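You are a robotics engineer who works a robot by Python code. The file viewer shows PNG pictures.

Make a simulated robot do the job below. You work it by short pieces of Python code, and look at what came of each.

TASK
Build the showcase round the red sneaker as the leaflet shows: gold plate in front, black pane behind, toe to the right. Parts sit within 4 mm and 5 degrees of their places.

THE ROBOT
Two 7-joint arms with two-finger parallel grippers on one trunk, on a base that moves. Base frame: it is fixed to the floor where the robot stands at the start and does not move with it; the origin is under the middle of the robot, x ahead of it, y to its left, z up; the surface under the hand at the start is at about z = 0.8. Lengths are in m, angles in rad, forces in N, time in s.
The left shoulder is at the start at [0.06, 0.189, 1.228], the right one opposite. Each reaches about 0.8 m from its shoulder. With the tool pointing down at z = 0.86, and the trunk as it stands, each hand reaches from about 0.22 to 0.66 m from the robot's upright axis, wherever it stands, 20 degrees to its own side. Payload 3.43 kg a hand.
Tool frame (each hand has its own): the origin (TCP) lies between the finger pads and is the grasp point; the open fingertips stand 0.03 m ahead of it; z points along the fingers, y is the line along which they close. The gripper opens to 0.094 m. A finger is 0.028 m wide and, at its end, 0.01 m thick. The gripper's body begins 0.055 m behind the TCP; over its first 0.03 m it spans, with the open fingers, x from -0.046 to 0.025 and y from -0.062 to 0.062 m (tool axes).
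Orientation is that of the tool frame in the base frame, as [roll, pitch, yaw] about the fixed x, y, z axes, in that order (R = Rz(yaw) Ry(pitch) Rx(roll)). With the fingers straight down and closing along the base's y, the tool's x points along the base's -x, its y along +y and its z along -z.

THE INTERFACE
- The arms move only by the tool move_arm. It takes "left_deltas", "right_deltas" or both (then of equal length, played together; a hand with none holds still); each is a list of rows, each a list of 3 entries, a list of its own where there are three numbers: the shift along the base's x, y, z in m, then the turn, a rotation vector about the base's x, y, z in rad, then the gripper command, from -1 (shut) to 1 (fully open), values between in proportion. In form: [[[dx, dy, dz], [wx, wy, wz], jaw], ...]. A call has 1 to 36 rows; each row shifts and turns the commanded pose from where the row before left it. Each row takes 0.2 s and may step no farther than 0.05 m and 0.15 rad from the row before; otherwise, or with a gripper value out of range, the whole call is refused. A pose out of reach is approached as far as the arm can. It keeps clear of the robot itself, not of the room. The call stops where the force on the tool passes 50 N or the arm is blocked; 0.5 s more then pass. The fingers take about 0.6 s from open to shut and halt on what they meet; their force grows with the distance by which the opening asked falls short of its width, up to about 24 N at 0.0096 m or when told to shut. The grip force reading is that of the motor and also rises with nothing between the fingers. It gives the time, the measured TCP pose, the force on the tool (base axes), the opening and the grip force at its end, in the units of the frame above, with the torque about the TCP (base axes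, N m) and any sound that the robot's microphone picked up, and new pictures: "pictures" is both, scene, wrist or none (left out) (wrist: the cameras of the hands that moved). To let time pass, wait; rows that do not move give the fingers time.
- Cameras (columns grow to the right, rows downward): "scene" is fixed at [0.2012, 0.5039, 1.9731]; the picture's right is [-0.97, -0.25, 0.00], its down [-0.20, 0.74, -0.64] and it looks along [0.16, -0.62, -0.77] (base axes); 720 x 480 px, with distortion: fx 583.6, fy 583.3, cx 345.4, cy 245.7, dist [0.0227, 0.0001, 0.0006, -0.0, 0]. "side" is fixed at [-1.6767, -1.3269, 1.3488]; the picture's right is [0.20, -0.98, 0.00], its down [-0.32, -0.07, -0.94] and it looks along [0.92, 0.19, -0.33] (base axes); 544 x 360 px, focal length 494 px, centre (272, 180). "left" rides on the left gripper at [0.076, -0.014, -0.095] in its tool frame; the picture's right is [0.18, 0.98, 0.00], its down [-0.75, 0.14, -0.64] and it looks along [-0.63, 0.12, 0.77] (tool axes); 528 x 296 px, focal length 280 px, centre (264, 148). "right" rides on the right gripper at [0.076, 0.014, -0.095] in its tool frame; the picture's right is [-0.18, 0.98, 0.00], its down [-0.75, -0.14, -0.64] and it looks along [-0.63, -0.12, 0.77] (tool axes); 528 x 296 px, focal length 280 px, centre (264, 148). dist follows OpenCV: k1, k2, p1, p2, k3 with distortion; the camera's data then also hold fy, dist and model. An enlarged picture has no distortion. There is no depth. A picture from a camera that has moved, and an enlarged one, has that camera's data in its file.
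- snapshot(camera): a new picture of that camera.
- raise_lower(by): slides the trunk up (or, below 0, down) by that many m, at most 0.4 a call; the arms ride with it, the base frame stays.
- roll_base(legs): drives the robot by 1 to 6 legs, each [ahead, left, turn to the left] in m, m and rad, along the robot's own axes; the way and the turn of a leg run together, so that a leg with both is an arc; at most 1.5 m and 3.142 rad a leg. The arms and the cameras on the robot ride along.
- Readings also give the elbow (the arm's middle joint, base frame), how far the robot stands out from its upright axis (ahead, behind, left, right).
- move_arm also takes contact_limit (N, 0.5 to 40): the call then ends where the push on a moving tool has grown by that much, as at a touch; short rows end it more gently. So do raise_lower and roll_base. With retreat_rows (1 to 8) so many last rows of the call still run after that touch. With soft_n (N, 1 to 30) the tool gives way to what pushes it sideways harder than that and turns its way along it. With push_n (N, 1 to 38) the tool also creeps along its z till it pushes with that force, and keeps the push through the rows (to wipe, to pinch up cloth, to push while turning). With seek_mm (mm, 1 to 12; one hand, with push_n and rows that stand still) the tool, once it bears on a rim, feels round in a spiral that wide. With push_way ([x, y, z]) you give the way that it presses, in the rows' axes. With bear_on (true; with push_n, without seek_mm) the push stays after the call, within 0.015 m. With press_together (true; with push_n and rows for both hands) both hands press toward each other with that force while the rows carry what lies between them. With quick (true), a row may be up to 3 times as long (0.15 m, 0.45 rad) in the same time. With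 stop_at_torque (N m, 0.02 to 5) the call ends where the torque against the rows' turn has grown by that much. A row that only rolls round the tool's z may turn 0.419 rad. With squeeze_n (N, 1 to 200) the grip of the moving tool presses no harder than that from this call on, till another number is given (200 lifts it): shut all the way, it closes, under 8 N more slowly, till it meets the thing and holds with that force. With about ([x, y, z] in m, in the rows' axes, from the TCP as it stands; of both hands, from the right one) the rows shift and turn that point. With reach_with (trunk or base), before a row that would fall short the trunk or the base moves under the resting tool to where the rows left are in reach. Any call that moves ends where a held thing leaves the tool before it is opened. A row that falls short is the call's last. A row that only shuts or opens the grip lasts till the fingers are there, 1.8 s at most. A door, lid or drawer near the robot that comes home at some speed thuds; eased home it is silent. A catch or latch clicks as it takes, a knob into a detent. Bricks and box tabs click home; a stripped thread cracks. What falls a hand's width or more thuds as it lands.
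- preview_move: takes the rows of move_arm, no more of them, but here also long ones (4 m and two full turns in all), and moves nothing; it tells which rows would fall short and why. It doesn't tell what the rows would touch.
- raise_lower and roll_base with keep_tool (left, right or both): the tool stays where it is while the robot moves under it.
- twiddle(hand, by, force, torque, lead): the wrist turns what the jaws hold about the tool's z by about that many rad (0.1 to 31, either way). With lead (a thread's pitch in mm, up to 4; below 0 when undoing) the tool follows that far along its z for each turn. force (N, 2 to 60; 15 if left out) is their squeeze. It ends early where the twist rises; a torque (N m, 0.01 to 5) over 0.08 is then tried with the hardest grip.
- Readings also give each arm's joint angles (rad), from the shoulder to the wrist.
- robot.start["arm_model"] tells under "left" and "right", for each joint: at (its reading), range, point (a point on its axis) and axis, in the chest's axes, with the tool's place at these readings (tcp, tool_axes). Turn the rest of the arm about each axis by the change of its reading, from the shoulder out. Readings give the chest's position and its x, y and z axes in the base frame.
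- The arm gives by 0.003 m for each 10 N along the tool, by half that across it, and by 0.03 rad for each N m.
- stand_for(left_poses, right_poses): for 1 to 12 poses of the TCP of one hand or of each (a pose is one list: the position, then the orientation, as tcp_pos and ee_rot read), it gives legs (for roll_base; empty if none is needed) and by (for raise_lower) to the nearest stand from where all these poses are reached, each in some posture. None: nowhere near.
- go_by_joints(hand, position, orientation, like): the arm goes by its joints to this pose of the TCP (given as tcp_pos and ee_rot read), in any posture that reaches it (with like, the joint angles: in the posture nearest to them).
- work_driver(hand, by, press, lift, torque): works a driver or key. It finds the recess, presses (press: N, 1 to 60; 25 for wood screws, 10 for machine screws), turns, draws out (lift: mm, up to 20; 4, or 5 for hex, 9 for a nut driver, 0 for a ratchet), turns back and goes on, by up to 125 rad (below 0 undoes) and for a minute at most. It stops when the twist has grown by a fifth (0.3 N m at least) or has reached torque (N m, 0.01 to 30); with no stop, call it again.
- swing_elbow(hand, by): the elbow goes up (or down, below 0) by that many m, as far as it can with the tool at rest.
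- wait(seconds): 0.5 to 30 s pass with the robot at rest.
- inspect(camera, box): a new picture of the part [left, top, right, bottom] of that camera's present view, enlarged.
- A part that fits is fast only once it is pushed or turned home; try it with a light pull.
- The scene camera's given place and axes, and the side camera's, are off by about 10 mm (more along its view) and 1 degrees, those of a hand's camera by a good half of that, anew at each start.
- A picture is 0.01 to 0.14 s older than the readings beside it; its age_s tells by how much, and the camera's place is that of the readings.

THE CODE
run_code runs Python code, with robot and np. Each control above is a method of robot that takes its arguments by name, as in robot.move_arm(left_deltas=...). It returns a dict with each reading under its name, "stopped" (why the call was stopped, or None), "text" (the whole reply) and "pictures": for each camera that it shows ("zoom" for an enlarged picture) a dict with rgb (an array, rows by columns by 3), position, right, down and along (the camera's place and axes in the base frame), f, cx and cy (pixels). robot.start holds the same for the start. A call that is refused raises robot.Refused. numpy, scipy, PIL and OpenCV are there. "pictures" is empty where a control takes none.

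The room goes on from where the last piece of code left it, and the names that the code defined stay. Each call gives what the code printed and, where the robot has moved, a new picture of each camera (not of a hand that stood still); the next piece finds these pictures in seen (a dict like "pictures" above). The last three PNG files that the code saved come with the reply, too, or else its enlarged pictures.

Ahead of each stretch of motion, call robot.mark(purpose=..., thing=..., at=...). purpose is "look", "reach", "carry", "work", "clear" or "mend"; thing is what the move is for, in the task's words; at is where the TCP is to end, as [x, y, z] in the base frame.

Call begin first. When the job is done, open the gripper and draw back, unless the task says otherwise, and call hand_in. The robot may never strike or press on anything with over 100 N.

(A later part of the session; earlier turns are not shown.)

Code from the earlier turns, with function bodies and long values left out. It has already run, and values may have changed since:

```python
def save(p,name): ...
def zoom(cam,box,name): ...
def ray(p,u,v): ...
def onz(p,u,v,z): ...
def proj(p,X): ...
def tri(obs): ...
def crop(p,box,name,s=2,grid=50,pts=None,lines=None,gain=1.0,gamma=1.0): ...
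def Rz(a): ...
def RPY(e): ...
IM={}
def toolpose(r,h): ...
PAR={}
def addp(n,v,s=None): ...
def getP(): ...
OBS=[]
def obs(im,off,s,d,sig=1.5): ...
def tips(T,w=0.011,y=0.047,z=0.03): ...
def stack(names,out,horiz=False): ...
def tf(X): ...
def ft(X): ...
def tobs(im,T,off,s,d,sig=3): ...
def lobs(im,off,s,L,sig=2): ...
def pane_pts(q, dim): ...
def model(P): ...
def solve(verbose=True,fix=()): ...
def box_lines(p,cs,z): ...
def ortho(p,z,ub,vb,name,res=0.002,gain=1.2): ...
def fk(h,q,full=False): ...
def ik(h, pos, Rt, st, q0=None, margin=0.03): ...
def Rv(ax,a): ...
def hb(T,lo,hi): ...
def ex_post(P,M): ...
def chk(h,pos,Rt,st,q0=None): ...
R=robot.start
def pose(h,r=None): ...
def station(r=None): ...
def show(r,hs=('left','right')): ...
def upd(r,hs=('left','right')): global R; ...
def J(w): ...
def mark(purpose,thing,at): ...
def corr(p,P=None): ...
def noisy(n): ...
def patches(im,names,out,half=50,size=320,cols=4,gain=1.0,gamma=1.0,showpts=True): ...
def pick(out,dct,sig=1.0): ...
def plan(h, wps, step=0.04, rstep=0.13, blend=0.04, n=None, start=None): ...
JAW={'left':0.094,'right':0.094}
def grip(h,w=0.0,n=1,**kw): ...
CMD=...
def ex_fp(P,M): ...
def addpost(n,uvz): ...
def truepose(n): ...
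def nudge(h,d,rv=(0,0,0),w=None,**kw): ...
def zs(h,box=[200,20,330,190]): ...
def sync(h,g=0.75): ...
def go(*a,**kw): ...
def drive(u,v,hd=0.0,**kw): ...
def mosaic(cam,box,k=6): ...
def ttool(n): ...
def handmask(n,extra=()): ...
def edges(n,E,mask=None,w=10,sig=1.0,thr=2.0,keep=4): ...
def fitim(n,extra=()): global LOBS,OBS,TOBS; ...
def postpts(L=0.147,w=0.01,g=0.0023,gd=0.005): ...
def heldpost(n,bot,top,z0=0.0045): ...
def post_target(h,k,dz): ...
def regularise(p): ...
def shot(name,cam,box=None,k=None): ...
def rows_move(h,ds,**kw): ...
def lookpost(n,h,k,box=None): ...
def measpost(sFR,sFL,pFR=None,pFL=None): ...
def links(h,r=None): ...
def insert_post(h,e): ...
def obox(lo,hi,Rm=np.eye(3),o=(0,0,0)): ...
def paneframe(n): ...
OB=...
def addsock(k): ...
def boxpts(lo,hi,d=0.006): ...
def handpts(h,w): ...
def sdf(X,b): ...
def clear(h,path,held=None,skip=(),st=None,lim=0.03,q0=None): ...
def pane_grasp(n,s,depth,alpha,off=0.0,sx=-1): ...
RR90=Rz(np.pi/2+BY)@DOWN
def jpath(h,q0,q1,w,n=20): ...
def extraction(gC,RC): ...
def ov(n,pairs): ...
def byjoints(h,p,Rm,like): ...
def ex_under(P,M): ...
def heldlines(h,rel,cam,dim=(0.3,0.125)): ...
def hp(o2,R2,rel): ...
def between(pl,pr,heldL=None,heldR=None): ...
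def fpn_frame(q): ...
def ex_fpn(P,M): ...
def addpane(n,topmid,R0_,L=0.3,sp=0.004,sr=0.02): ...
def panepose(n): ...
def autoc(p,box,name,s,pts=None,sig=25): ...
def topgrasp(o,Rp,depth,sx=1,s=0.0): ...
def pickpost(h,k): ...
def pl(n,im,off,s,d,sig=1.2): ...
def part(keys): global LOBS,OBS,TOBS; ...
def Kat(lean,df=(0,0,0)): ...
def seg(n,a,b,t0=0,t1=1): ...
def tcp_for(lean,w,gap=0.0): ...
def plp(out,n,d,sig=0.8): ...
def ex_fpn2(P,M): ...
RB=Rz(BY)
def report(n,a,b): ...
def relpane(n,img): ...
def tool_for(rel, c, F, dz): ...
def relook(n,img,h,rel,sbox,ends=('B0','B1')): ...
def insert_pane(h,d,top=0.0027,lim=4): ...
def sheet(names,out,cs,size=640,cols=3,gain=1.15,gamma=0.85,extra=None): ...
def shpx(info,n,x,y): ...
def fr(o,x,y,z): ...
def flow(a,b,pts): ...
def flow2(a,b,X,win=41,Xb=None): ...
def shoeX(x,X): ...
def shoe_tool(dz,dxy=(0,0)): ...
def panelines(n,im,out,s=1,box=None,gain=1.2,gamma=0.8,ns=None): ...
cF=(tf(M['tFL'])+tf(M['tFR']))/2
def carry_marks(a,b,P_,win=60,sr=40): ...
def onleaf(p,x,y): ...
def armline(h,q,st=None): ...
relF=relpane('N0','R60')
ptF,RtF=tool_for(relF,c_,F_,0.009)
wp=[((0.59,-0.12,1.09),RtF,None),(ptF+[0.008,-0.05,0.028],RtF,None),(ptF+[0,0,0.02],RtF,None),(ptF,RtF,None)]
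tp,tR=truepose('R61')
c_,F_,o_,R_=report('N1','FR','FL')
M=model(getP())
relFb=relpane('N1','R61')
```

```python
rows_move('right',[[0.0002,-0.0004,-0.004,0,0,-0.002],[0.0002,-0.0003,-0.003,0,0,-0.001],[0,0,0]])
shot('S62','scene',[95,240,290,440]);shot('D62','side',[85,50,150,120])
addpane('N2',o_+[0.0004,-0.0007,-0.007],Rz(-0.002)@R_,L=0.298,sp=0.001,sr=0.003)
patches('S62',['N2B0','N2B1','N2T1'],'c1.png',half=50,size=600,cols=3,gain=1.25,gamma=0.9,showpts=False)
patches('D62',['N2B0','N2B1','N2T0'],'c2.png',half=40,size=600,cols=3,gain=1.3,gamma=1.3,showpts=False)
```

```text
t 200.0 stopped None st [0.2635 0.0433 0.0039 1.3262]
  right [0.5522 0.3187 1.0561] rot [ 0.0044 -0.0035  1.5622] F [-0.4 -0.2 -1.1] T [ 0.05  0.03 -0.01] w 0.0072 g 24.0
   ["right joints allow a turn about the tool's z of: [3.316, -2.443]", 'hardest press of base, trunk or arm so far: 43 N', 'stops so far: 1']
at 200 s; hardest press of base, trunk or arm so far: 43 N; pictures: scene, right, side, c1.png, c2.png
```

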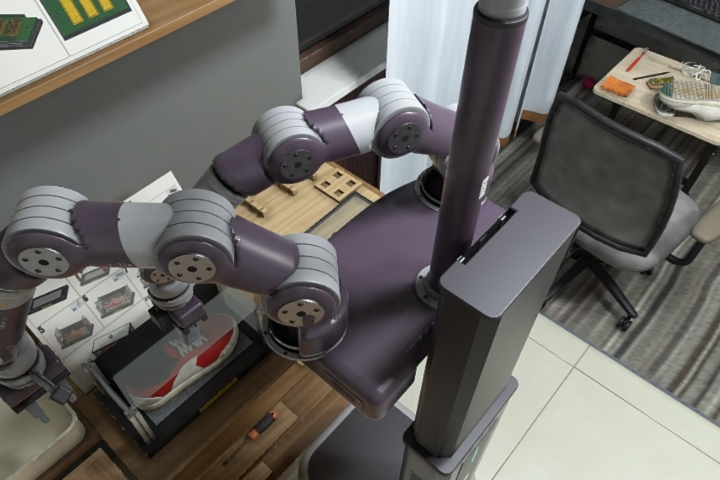

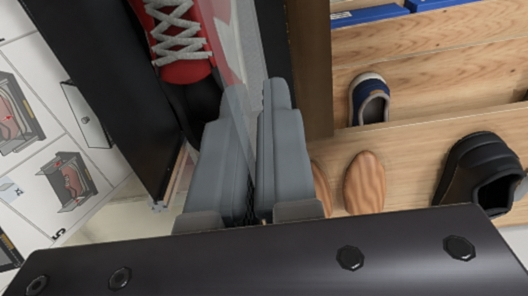

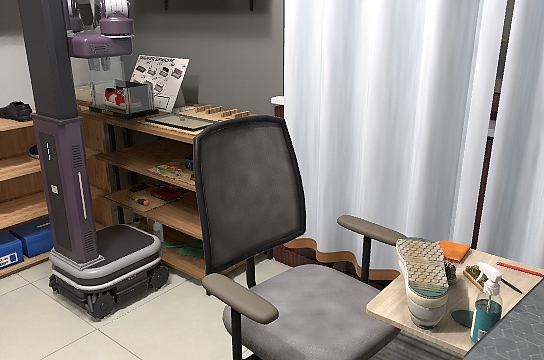

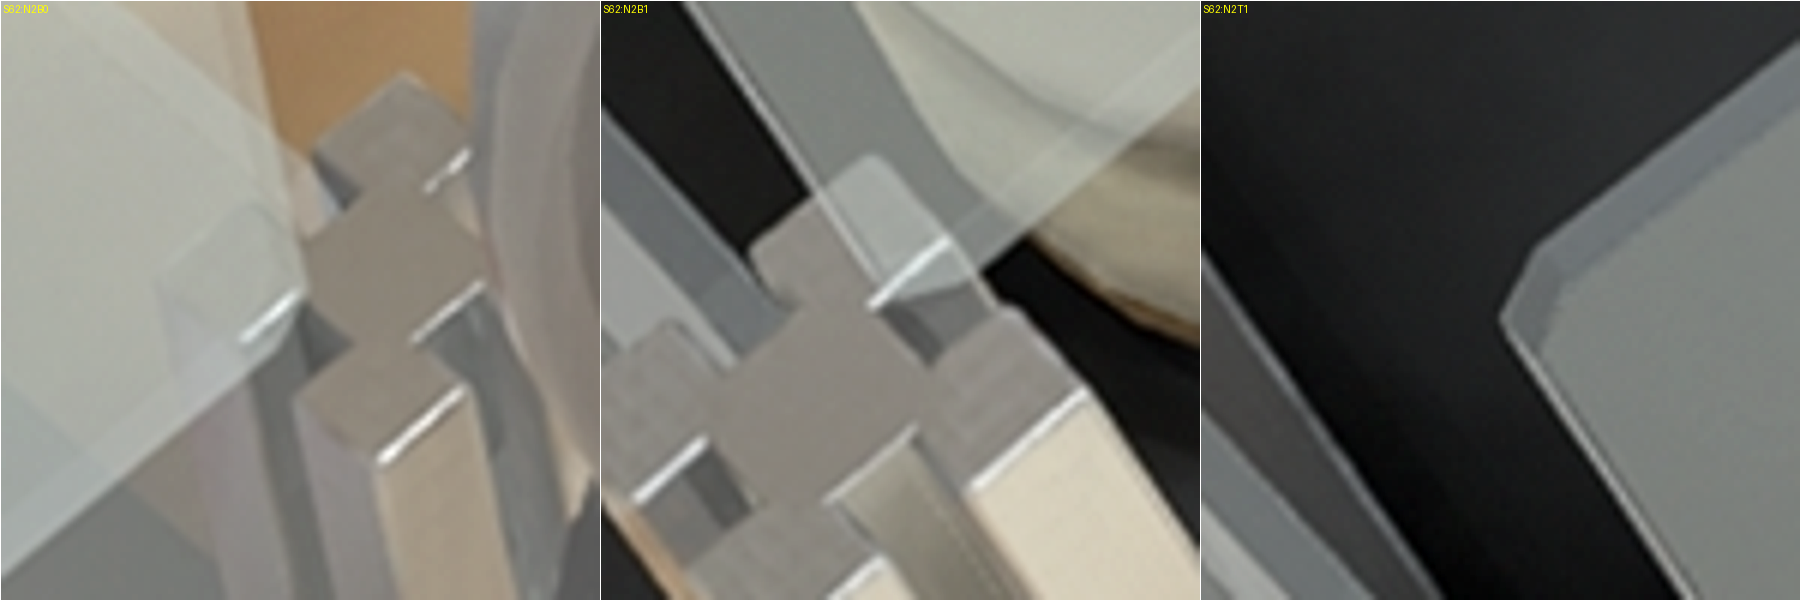

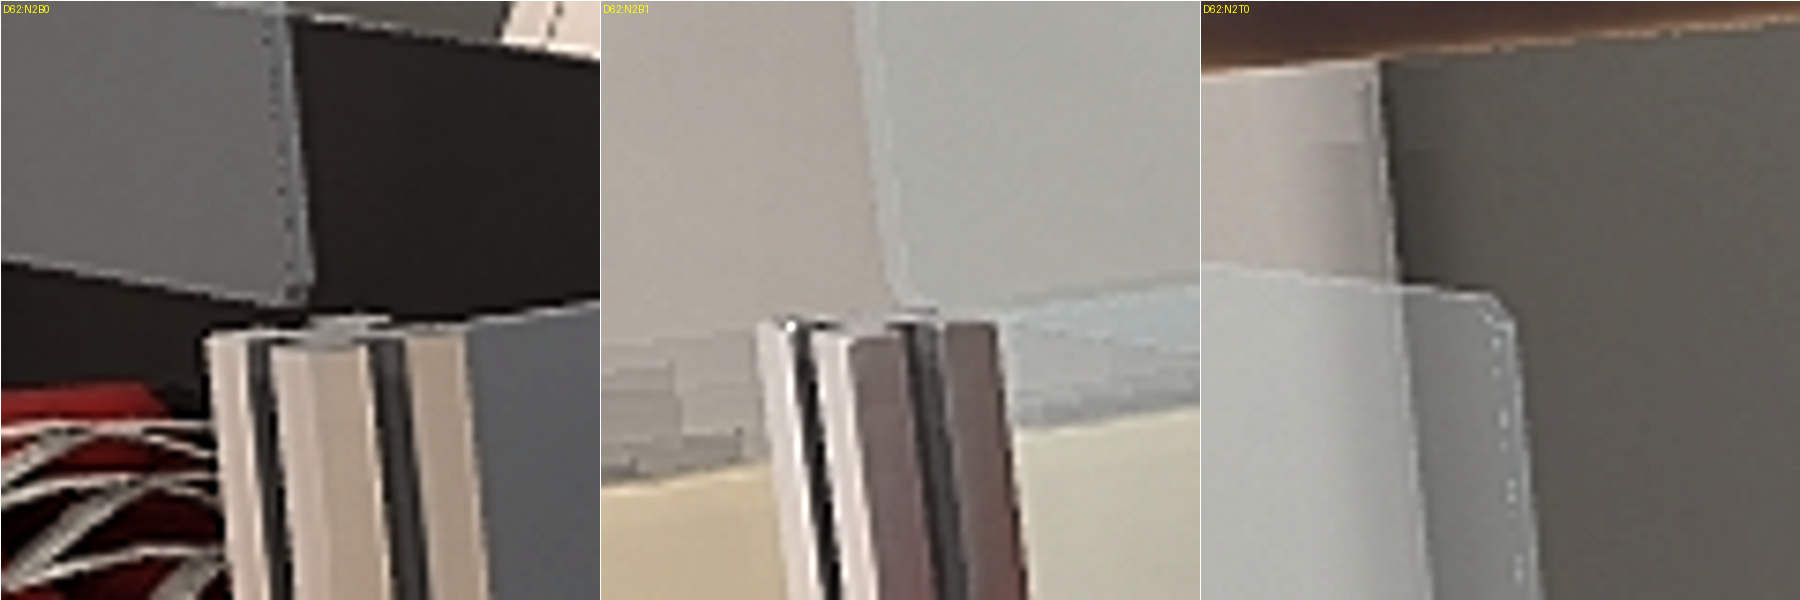

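```python
plp('c1.png','N2',{'B0p-B1p':[(15,566),(150,457),(268,360),(985,272),(1090,186),(1190,105)],'T0p-B0p':[(249,15),(274,140),(303,285)],'T1m-B1m':[(690,15),(772,135),(862,268),(1510,340),(1676,590)],'T0m-T1m':[(1550,236),(1790,46)]},sig=0.5)
plp('c2.png','N2',{'B0p-B1p':[(15,262),(265,305),(935,311),(1130,344)],'T0m-B0m':[(295,40),(318,270),(1520,340),(1542,580)],'T1p-B1p':[(858,60),(884,270)],'T0m-T1m':[(1220,263),(1475,292)]},sig=0.6)
part(['fpn_N2']);c_,F_,o_,R_=report('N2','FR','FL')
```

```text
fpn_N2 [ 0.5522  0.3189  1.0783 -0.0002  0.0025  0.0022] +- [0.0002 0.0001 0.0002 0.0009 0.0012 0.0006]
rms 0.35384499022533633 []
span 0.30999298374634376 ends (along, across, up) mm [-148.5   -0.5    2.7] [149.5   0.6   2.8] turn needed [-0.0004 -0.0051 -0.0036]
at 200 s; hardest press of base, trunk or arm so far: 43 N; pictures: none, as the robot has not moved
```

```python
mark('carry','clear front pane',pose('right')[0]-[0,0,0.128])
insert_pane('right',[0.0,-0.0005,0,0,-0.0015],top=0.0027,lim=4)
shot('S63','scene',[95,255,290,465]);shot('D63','side',[80,60,160,125])
crop(IM['S63'],[0,0,1170,1260],'a.png',s=1,grid=0,gain=1.2,gamma=0.8);crop(IM['D63'],[0,0,480,390],'b.png',s=2.5,grid=0,gain=1.2,gamma=0.8)
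```

```text
t 206.5 stopped stopped in row 16 (right hand): the force on the tool changed by as much as was asked; the commanded pose now lies on the row's line, as far along as the tool got st [0.2636 0.0437 0.0039 1.3251]
  right [0.5519 0.3175 0.9295] rot [ 0.005  -0.0044  1.5622] F [-1.2  1.5 -0.3] T [ 0.07  0.02 -0.02] w 0.0072 g 24.1
   ["right joints allow a turn about the tool's z of: [3.316, -2.443]", 'hardest press of base, trunk or arm so far: 43 N', 'stops so far: 1', "stopped in row 16 (right hand): the force on the tool changed by as much as was asked; the commanded pose now lies on the row's line, as far along as the tool got"]
went down 0.12659999999999993 of 0.1287
at 206 s; hardest press of base, trunk or arm so far: 43 N; pictures: scene, right, side, a.png, b.png
```

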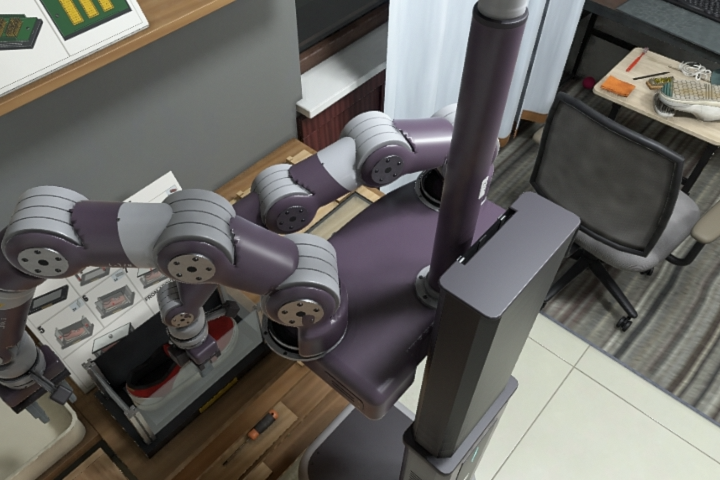

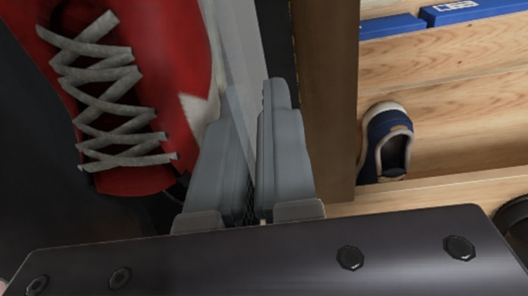

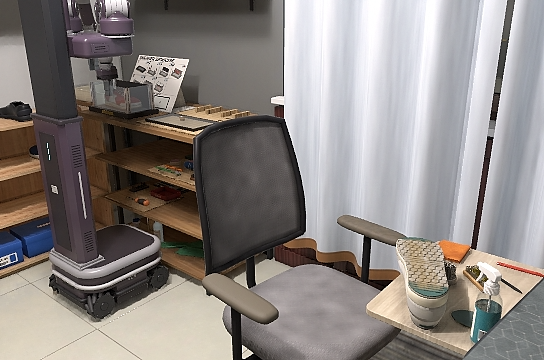

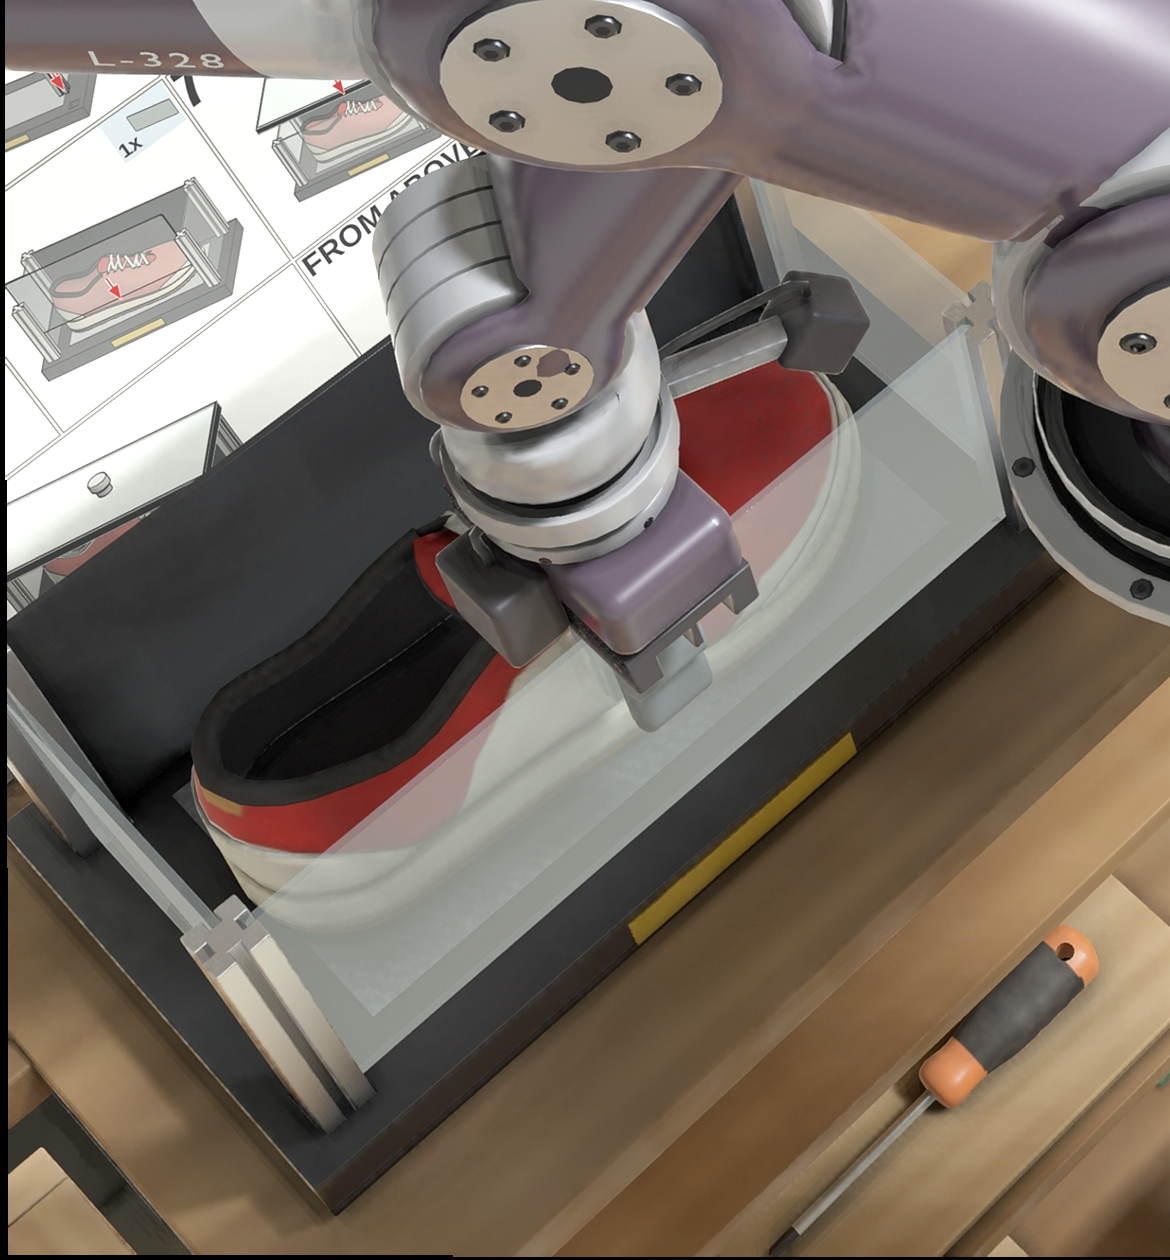

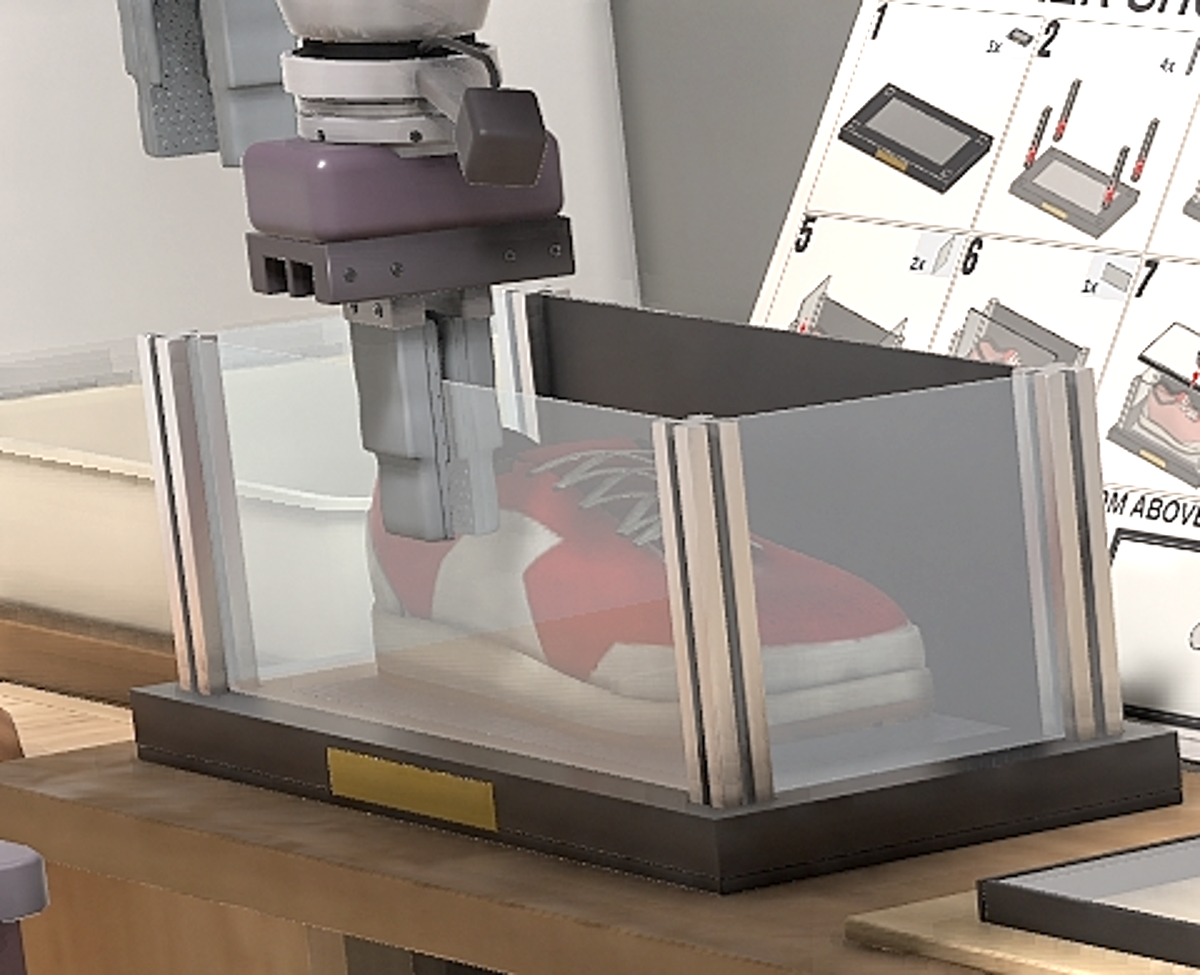

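```python
M=model(getP());print({k:tf(v).round(4) for k,v in M.items() if (k.startswith('l') and not k.startswith('lm')) or k=='knob'},PAR['lid'][0],PAR['ldim'][0])
OB['front']=obox((-0.0015,-0.149,0.825),(0.0015,0.149,0.951),RB,(cF[0],cF[1],0))
kn=tf(M['knob']);gL=np.array([kn[0],kn[1],0.8545])
p0,R0=CMD['right'];JAW0=JAW['right'];JAW['right']=0.022
RLd=Rz(-0.0005)@RR90
wpL=[(p0+[0,0,0.10],R0,0.022),((0.60,0.05,1.02),RLd,0.05),(gL+[0,0,0.075],RLd,0.05),(gL,RLd,0.05)]
pv=go(right=wpL,preview=True,step=0.046);JAW['right']=JAW0
qs=clear('right',pv['right'][1]);print(np.array(qs).round(2))
crop(corr(IM['L40']),[1150,0,2112,760],'a.png',s=1.5,grid=100,gain=1.3,gamma=0.7)
crop(corr(IM['L53']),[1150,0,1620,1100],'t.png',s=1,grid=100)
patches('D43',['knob','lFR'],'c2.png',half=50,size=600,cols=2,gain=1.3,gamma=0.8)
patches('S43',['knob','lBL'],'c1.png',half=60,size=600,cols=2,gain=1.4,gamma=0.7)
```

```text
{'lFL': array([0.5355, 0.0135, 0.821 ]), 'lbFL': array([0.5355, 0.0135, 0.8061]), 'lFR': array([ 0.5385, -0.3253,  0.821 ]), 'lbFR': array([ 0.5385, -0.3253,  0.8061]), 'lBL': array([0.7085, 0.015 , 0.821 ]), 'lbBL': array([0.7085, 0.015 , 0.8061]), 'lBR': array([ 0.7115, -0.3238,  0.821 ]), 'lbBR': array([ 0.7115, -0.3238,  0.8061]), 'knob': array([ 0.6235, -0.1551,  0.8449])} [ 0.4854 -0.421  -0.4619] [0.0865 0.1694 0.0209 0.0448]
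16 every row is in reach
right ik err 0.0 mm q end [ 0.04  1.03  0.82  1.34 -0.01 -0.04 -1.58] {'hand/lid': (3, 15), 'hand/shoe': (7, 0), 'hand/front': (8, 0), 'hand/knob': (10, 14), 'hand/board': (18, 15), 'hand/table': (24, 15)}
[[-1.1   1.24  0.36  0.81  0.01  0.73 -0.46]
 [-1.1   1.11  0.37  0.91  0.01  0.75 -0.46]
 [-1.08  1.    0.36  1.07  0.01  0.71 -0.48]
 [-1.03  0.88  0.44  1.21  0.01  0.61 -0.53]
 [-0.96  0.77  0.52  1.34  0.01  0.51 -0.6 ]
 [-0.88  0.69  0.58  1.45  0.01  0.42 -0.68]
 [-0.8   0.63  0.62  1.55  0.01  0.34 -0.77]
 [-0.69  0.58  0.66  1.63  0.01  0.27 -0.87]
 [-0.58  0.56  0.7   1.68  0.01  0.2  -0.98]
 [-0.46  0.58  0.73  1.71  0.01  0.13 -1.1 ]
 [-0.34  0.62  0.75  1.71  0.02  0.06 -1.24]
 [-0.2   0.65  0.81  1.66  0.04  0.03 -1.39]
 [-0.07  0.73  0.77  1.65 -0.06 -0.01 -1.43]
 [ 0.03  0.82  0.8   1.55 -0.02 -0.02 -1.56]
 [ 0.04  0.96  0.81  1.42 -0.01 -0.05 -1.58]
 [ 0.04  1.03  0.82  1.34 -0.01 -0.04 -1.58]]
at 206 s; hardest press of base, trunk or arm so far: 43 N; pictures: scene, side, t.png, c2.png, c1.png
```

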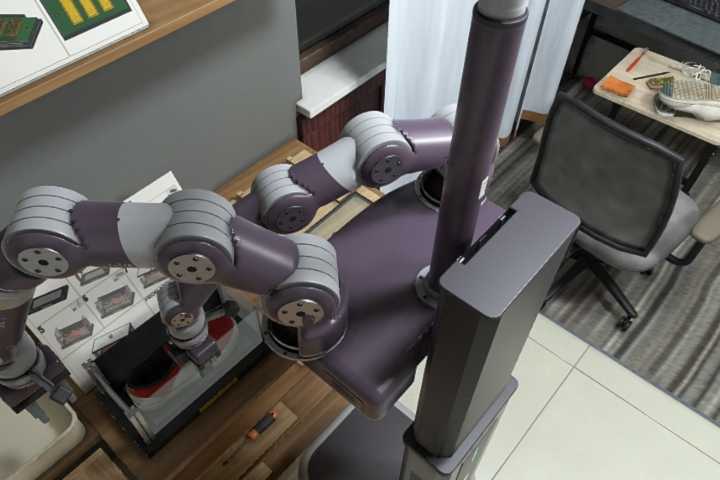

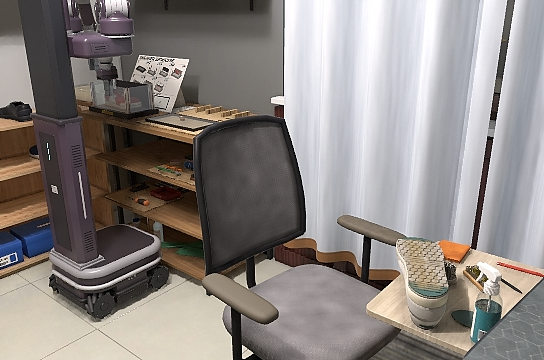

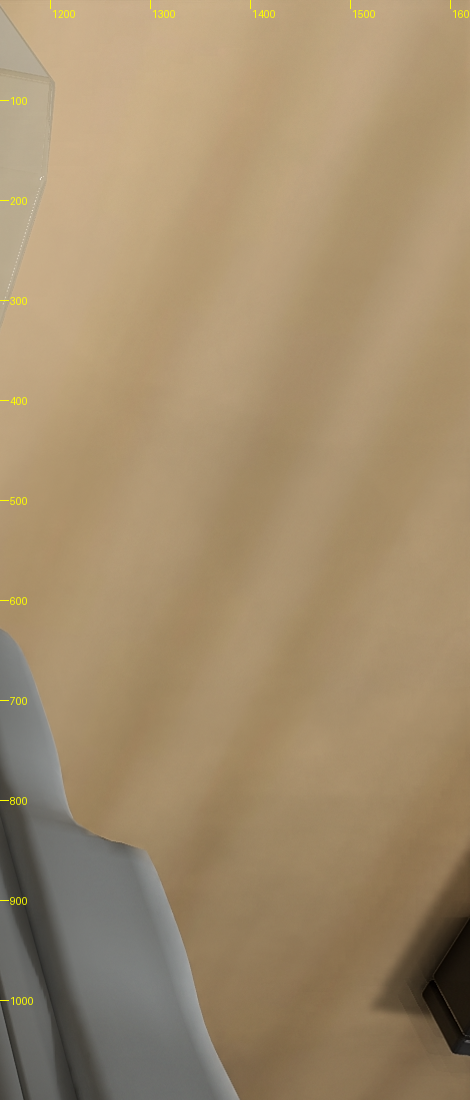

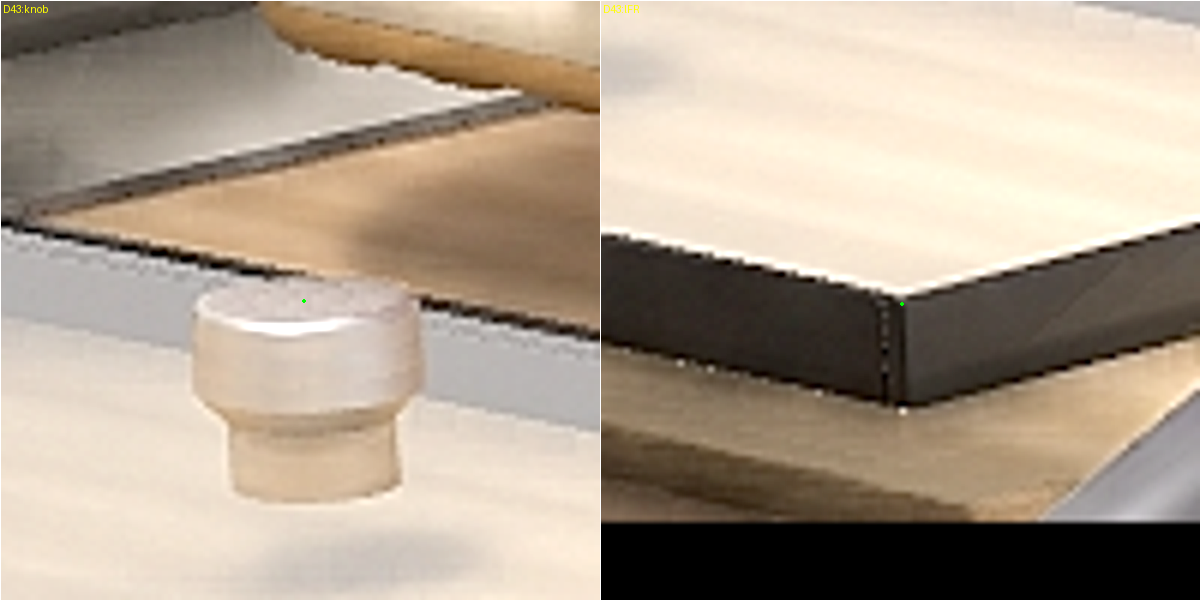

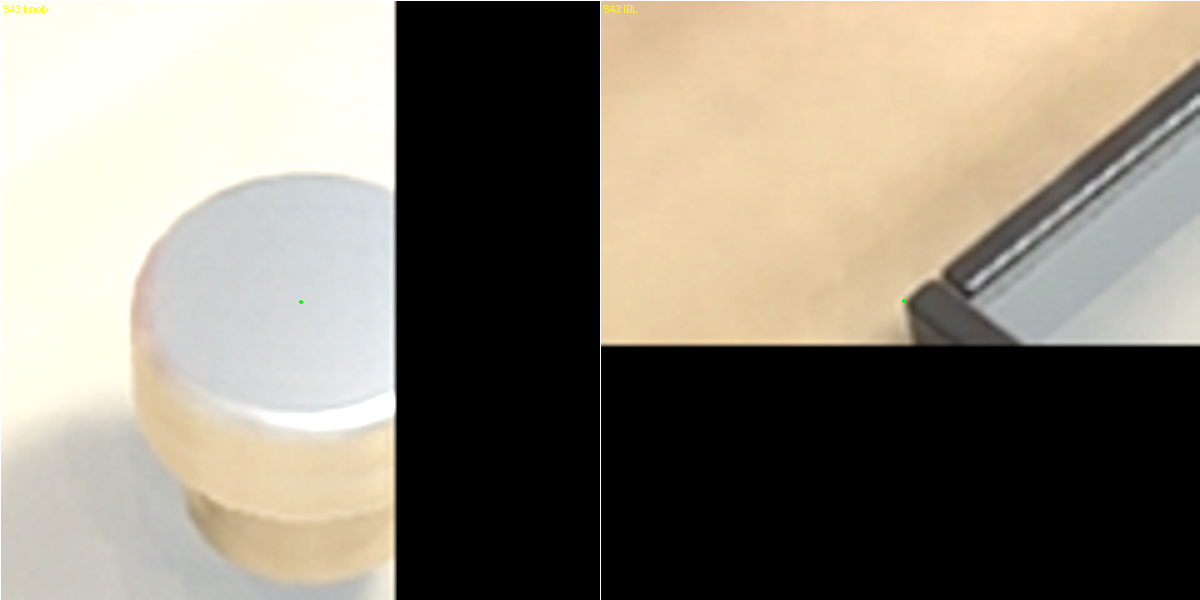

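```python
mark('clear','clear front pane',p0+[0,0,0.10])
grip('right',0.020)
gL=np.array([kn[0],kn[1],0.856])
mark('reach','lid',gL)
wpL=[(p0+[0,0,0.10],R0,0.020),((0.60,0.05,1.02),RLd,0.05),(gL+[0,0,0.085],RLd,0.052),(gL,RLd,0.052)]
go(right=wpL,step=0.042)
print(R['right_joint angles'])
shot('R64','right',[0,0,528,230]);shot('S64','scene',[80,255,290,465]);shot('D64','side',[140,85,225,140])
p=corr(IM['R64']);M=model(getP());crop(p,[0,0,2112,920],'a.png',s=0.8,grid=100,pts=proj(p,np.array([M[k] for k in('knob','lFL','lBL')])))
crop(IM['S64'],[0,0,1260,1260],'b.png',s=1,grid=0,gain=1.2,gamma=0.8);crop(IM['D64'],[0,0,510,330],'c.png',s=2.5,grid=0)
```

```text
t 207.0 stopped None st [0.2641 0.0431 0.0038 1.3246]
  right [0.5518 0.3163 0.9271] rot [ 0.0067 -0.0043  1.5532] F [ 0.1 -0.3  0.6] T [-0.    0.01 -0.02] w 0.02 g 0.0
   ["right joints allow a turn about the tool's z of: [3.316, -2.443]", 'hardest press of base, trunk or arm so far: 43 N', 'stops so far: 1']
t 211.2 stopped None st [0.2647 0.0404 0.0038 1.3221]
  right [ 0.6217 -0.1554  0.8549] rot [-0.0075 -0.0027  1.5512] F [ 0.3 -0.6 -0.3] T [-0.01 -0.03  0.  ] w 0.0522 g 0.1
   ["right joints allow a turn about the tool's z of: [6.283, -4.189]", 'hardest press of base, trunk or arm so far: 43 N', 'stops so far: 1']
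   err right [-1.8 -0.2 -1.1] [-0.0031 -0.0065 -0.0094]
[0.03, 0.923, 0.997, 1.227, 0.007, -0.012, -1.585]
at 211 s; hardest press of base, trunk or arm so far: 43 N; pictures: scene, right, side, a.png, b.png, c.png
```

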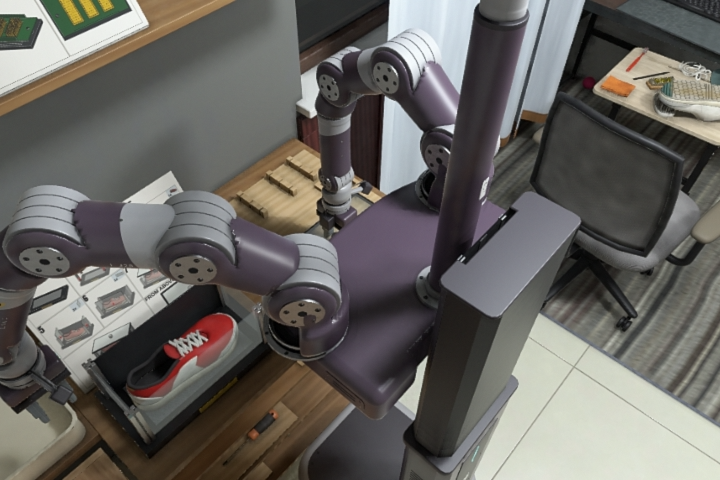

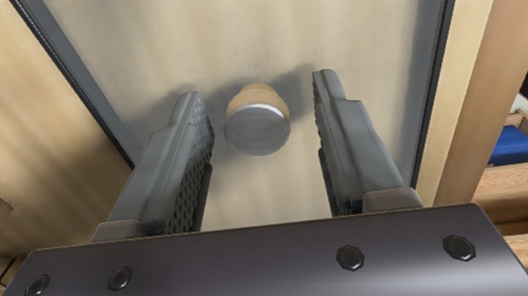

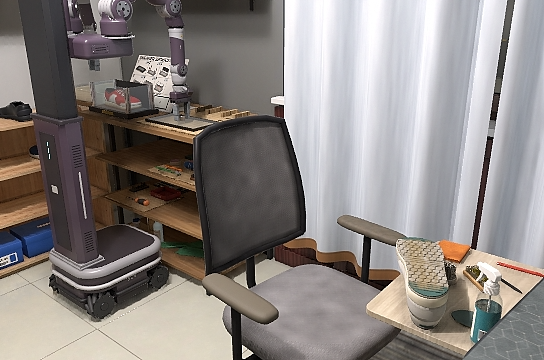

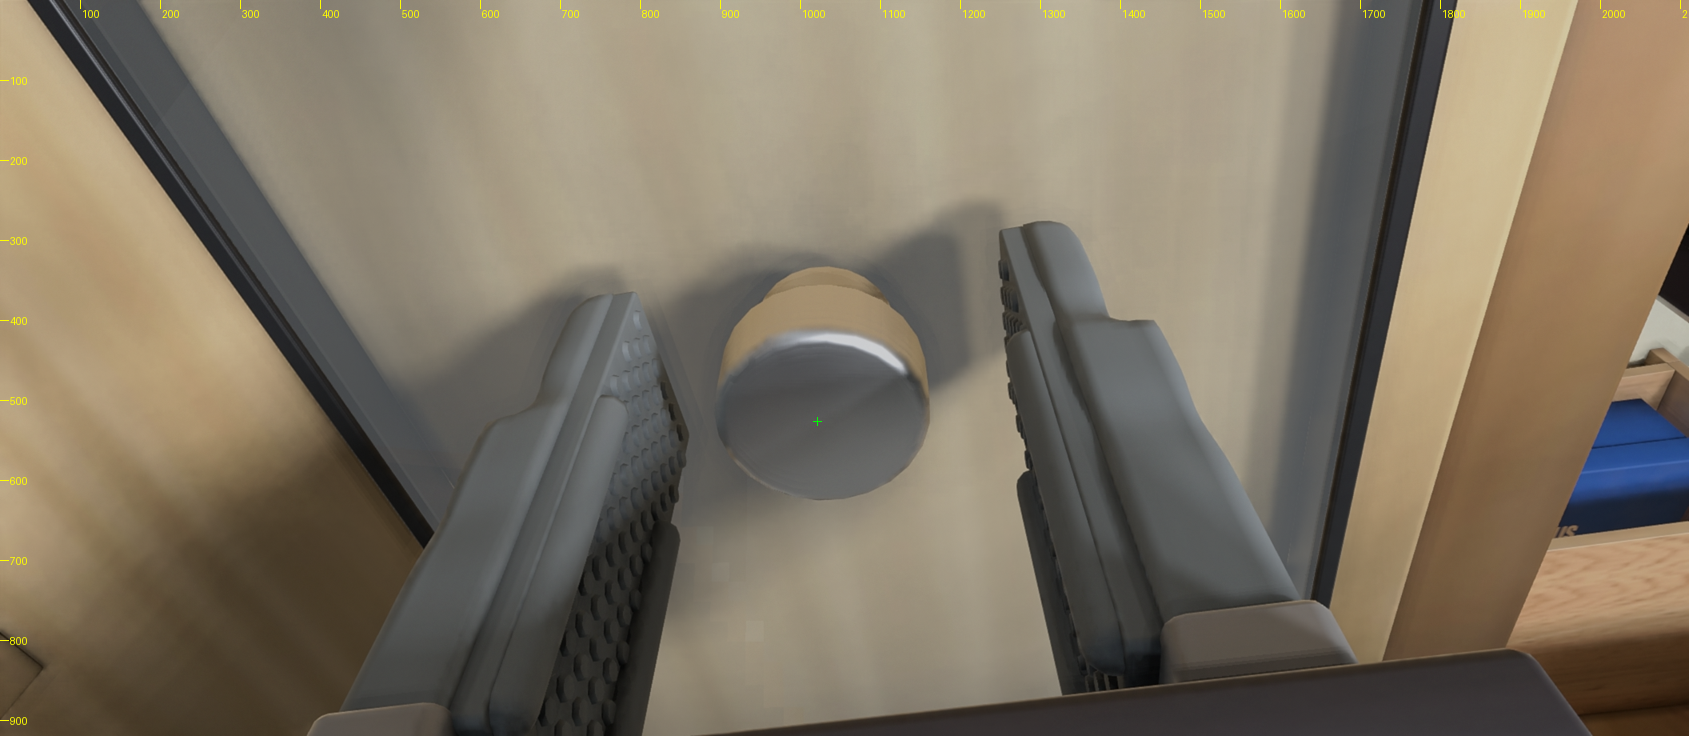

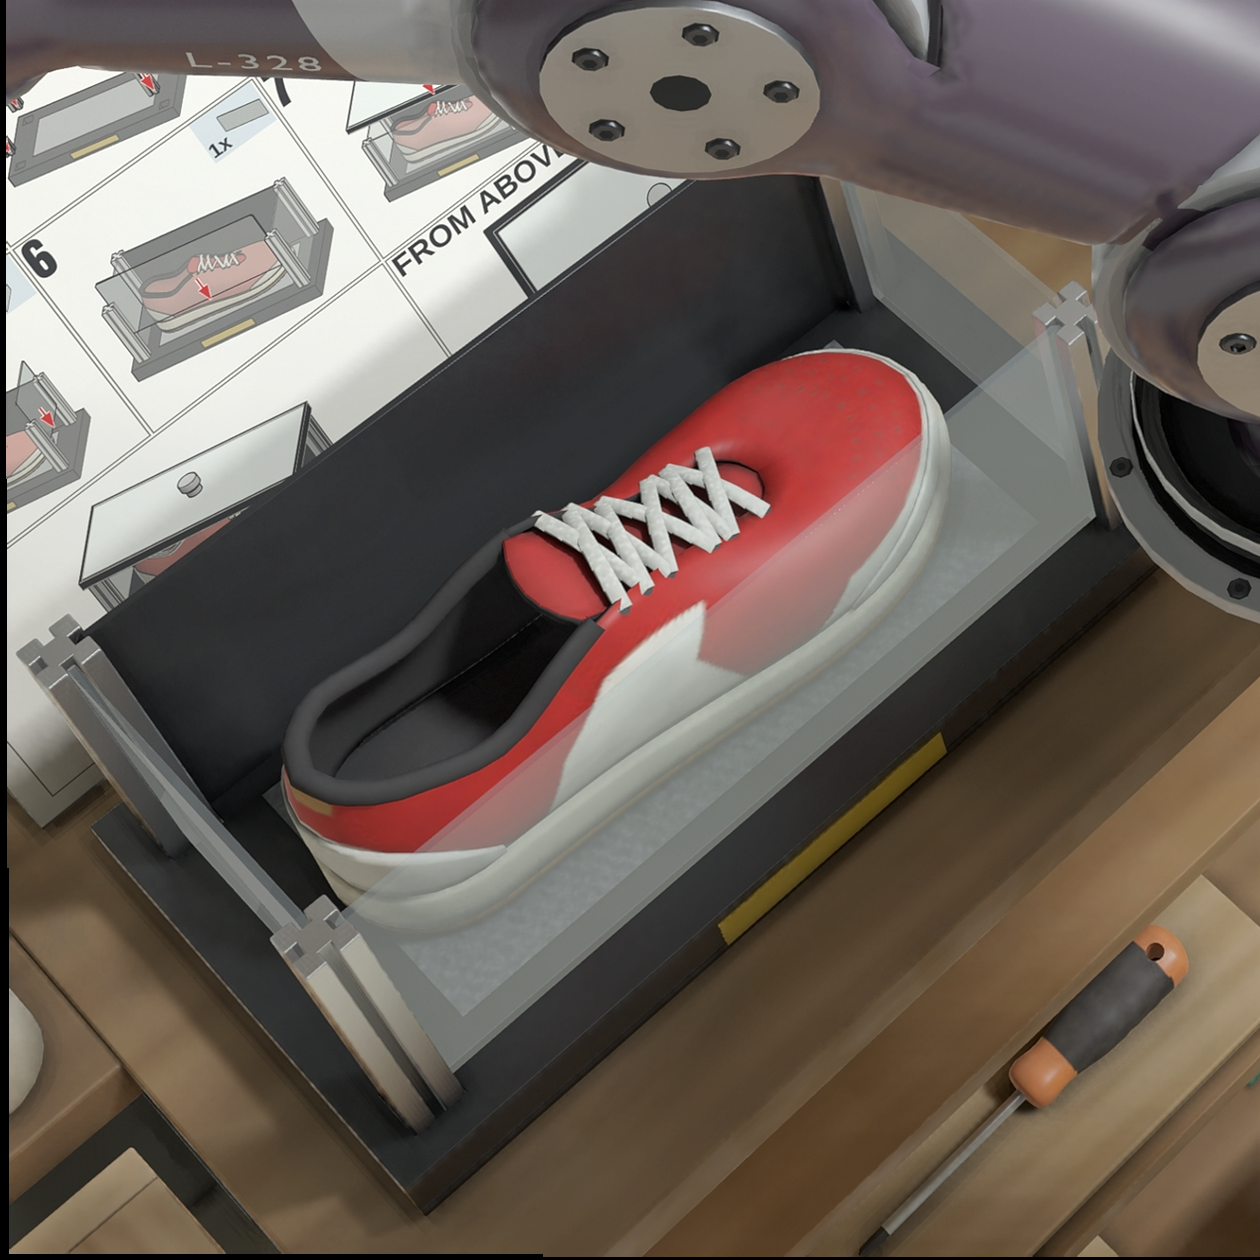

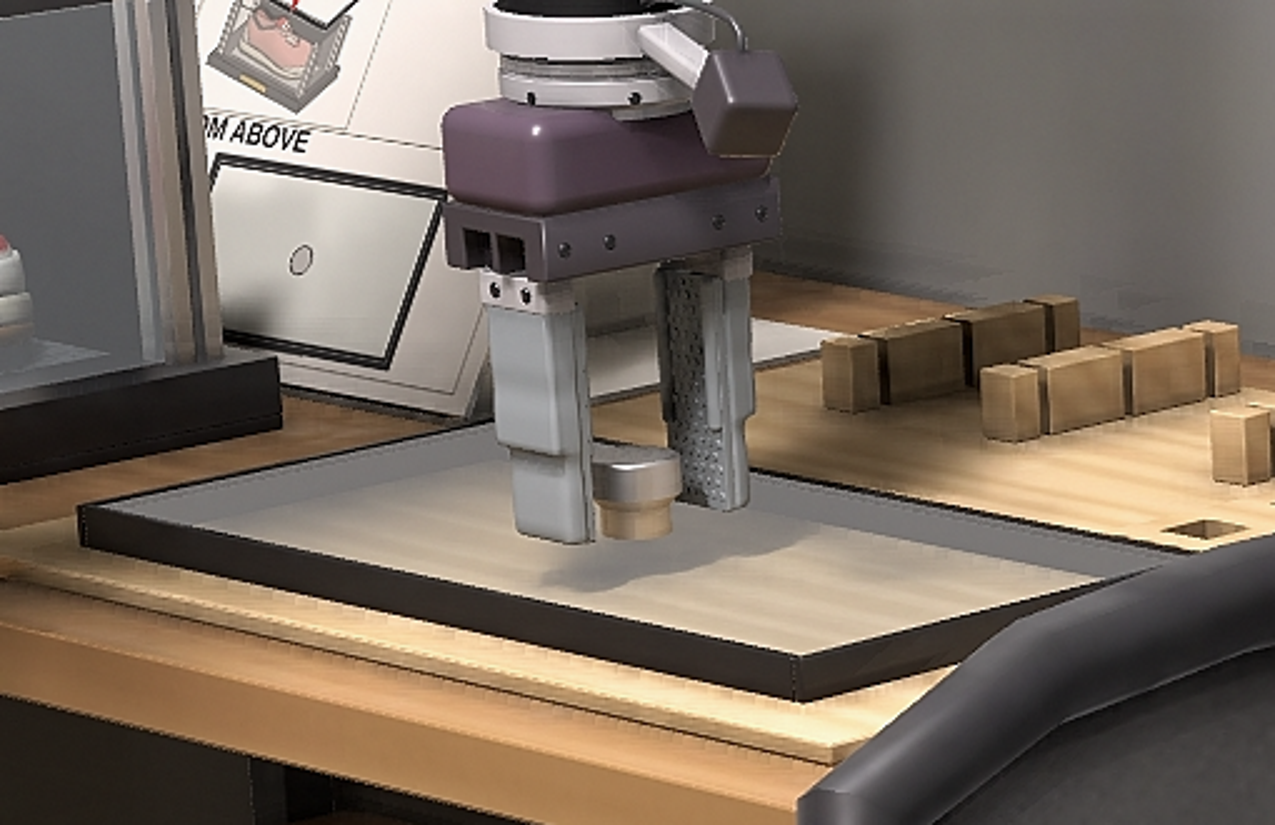

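```python
grip('right',0)
shot('R65','right',[0,0,528,230]);shot('D65','side',[140,85,225,140])
p=corr(IM['R65']);crop(p,[0,0,2112,920],'a.png',s=0.8,grid=100,pts=proj(p,np.array([M[k] for k in('knob','lFL','lBL')])),gain=1.2,gamma=0.8)
crop(IM['D65'],[0,0,510,330],'c.png',s=2.5,grid=0)
```

```text
t 212.2 stopped None st [0.2641 0.0408 0.0038 1.3257]
  right [ 0.6221 -0.1553  0.8546] rot [-0.006  -0.0012  1.5512] F [-0.4 -0.5  2.5] T [-0.02 -0.04  0.03] w 0.0292 g 23.8
   ["right joints allow a turn about the tool's z of: [6.283, -4.189]", 'hardest press of base, trunk or arm so far: 43 N', 'stops so far: 1']
at 212 s; hardest press of base, trunk or arm so far: 43 N; pictures: scene, right, side, a.png, c.png
```

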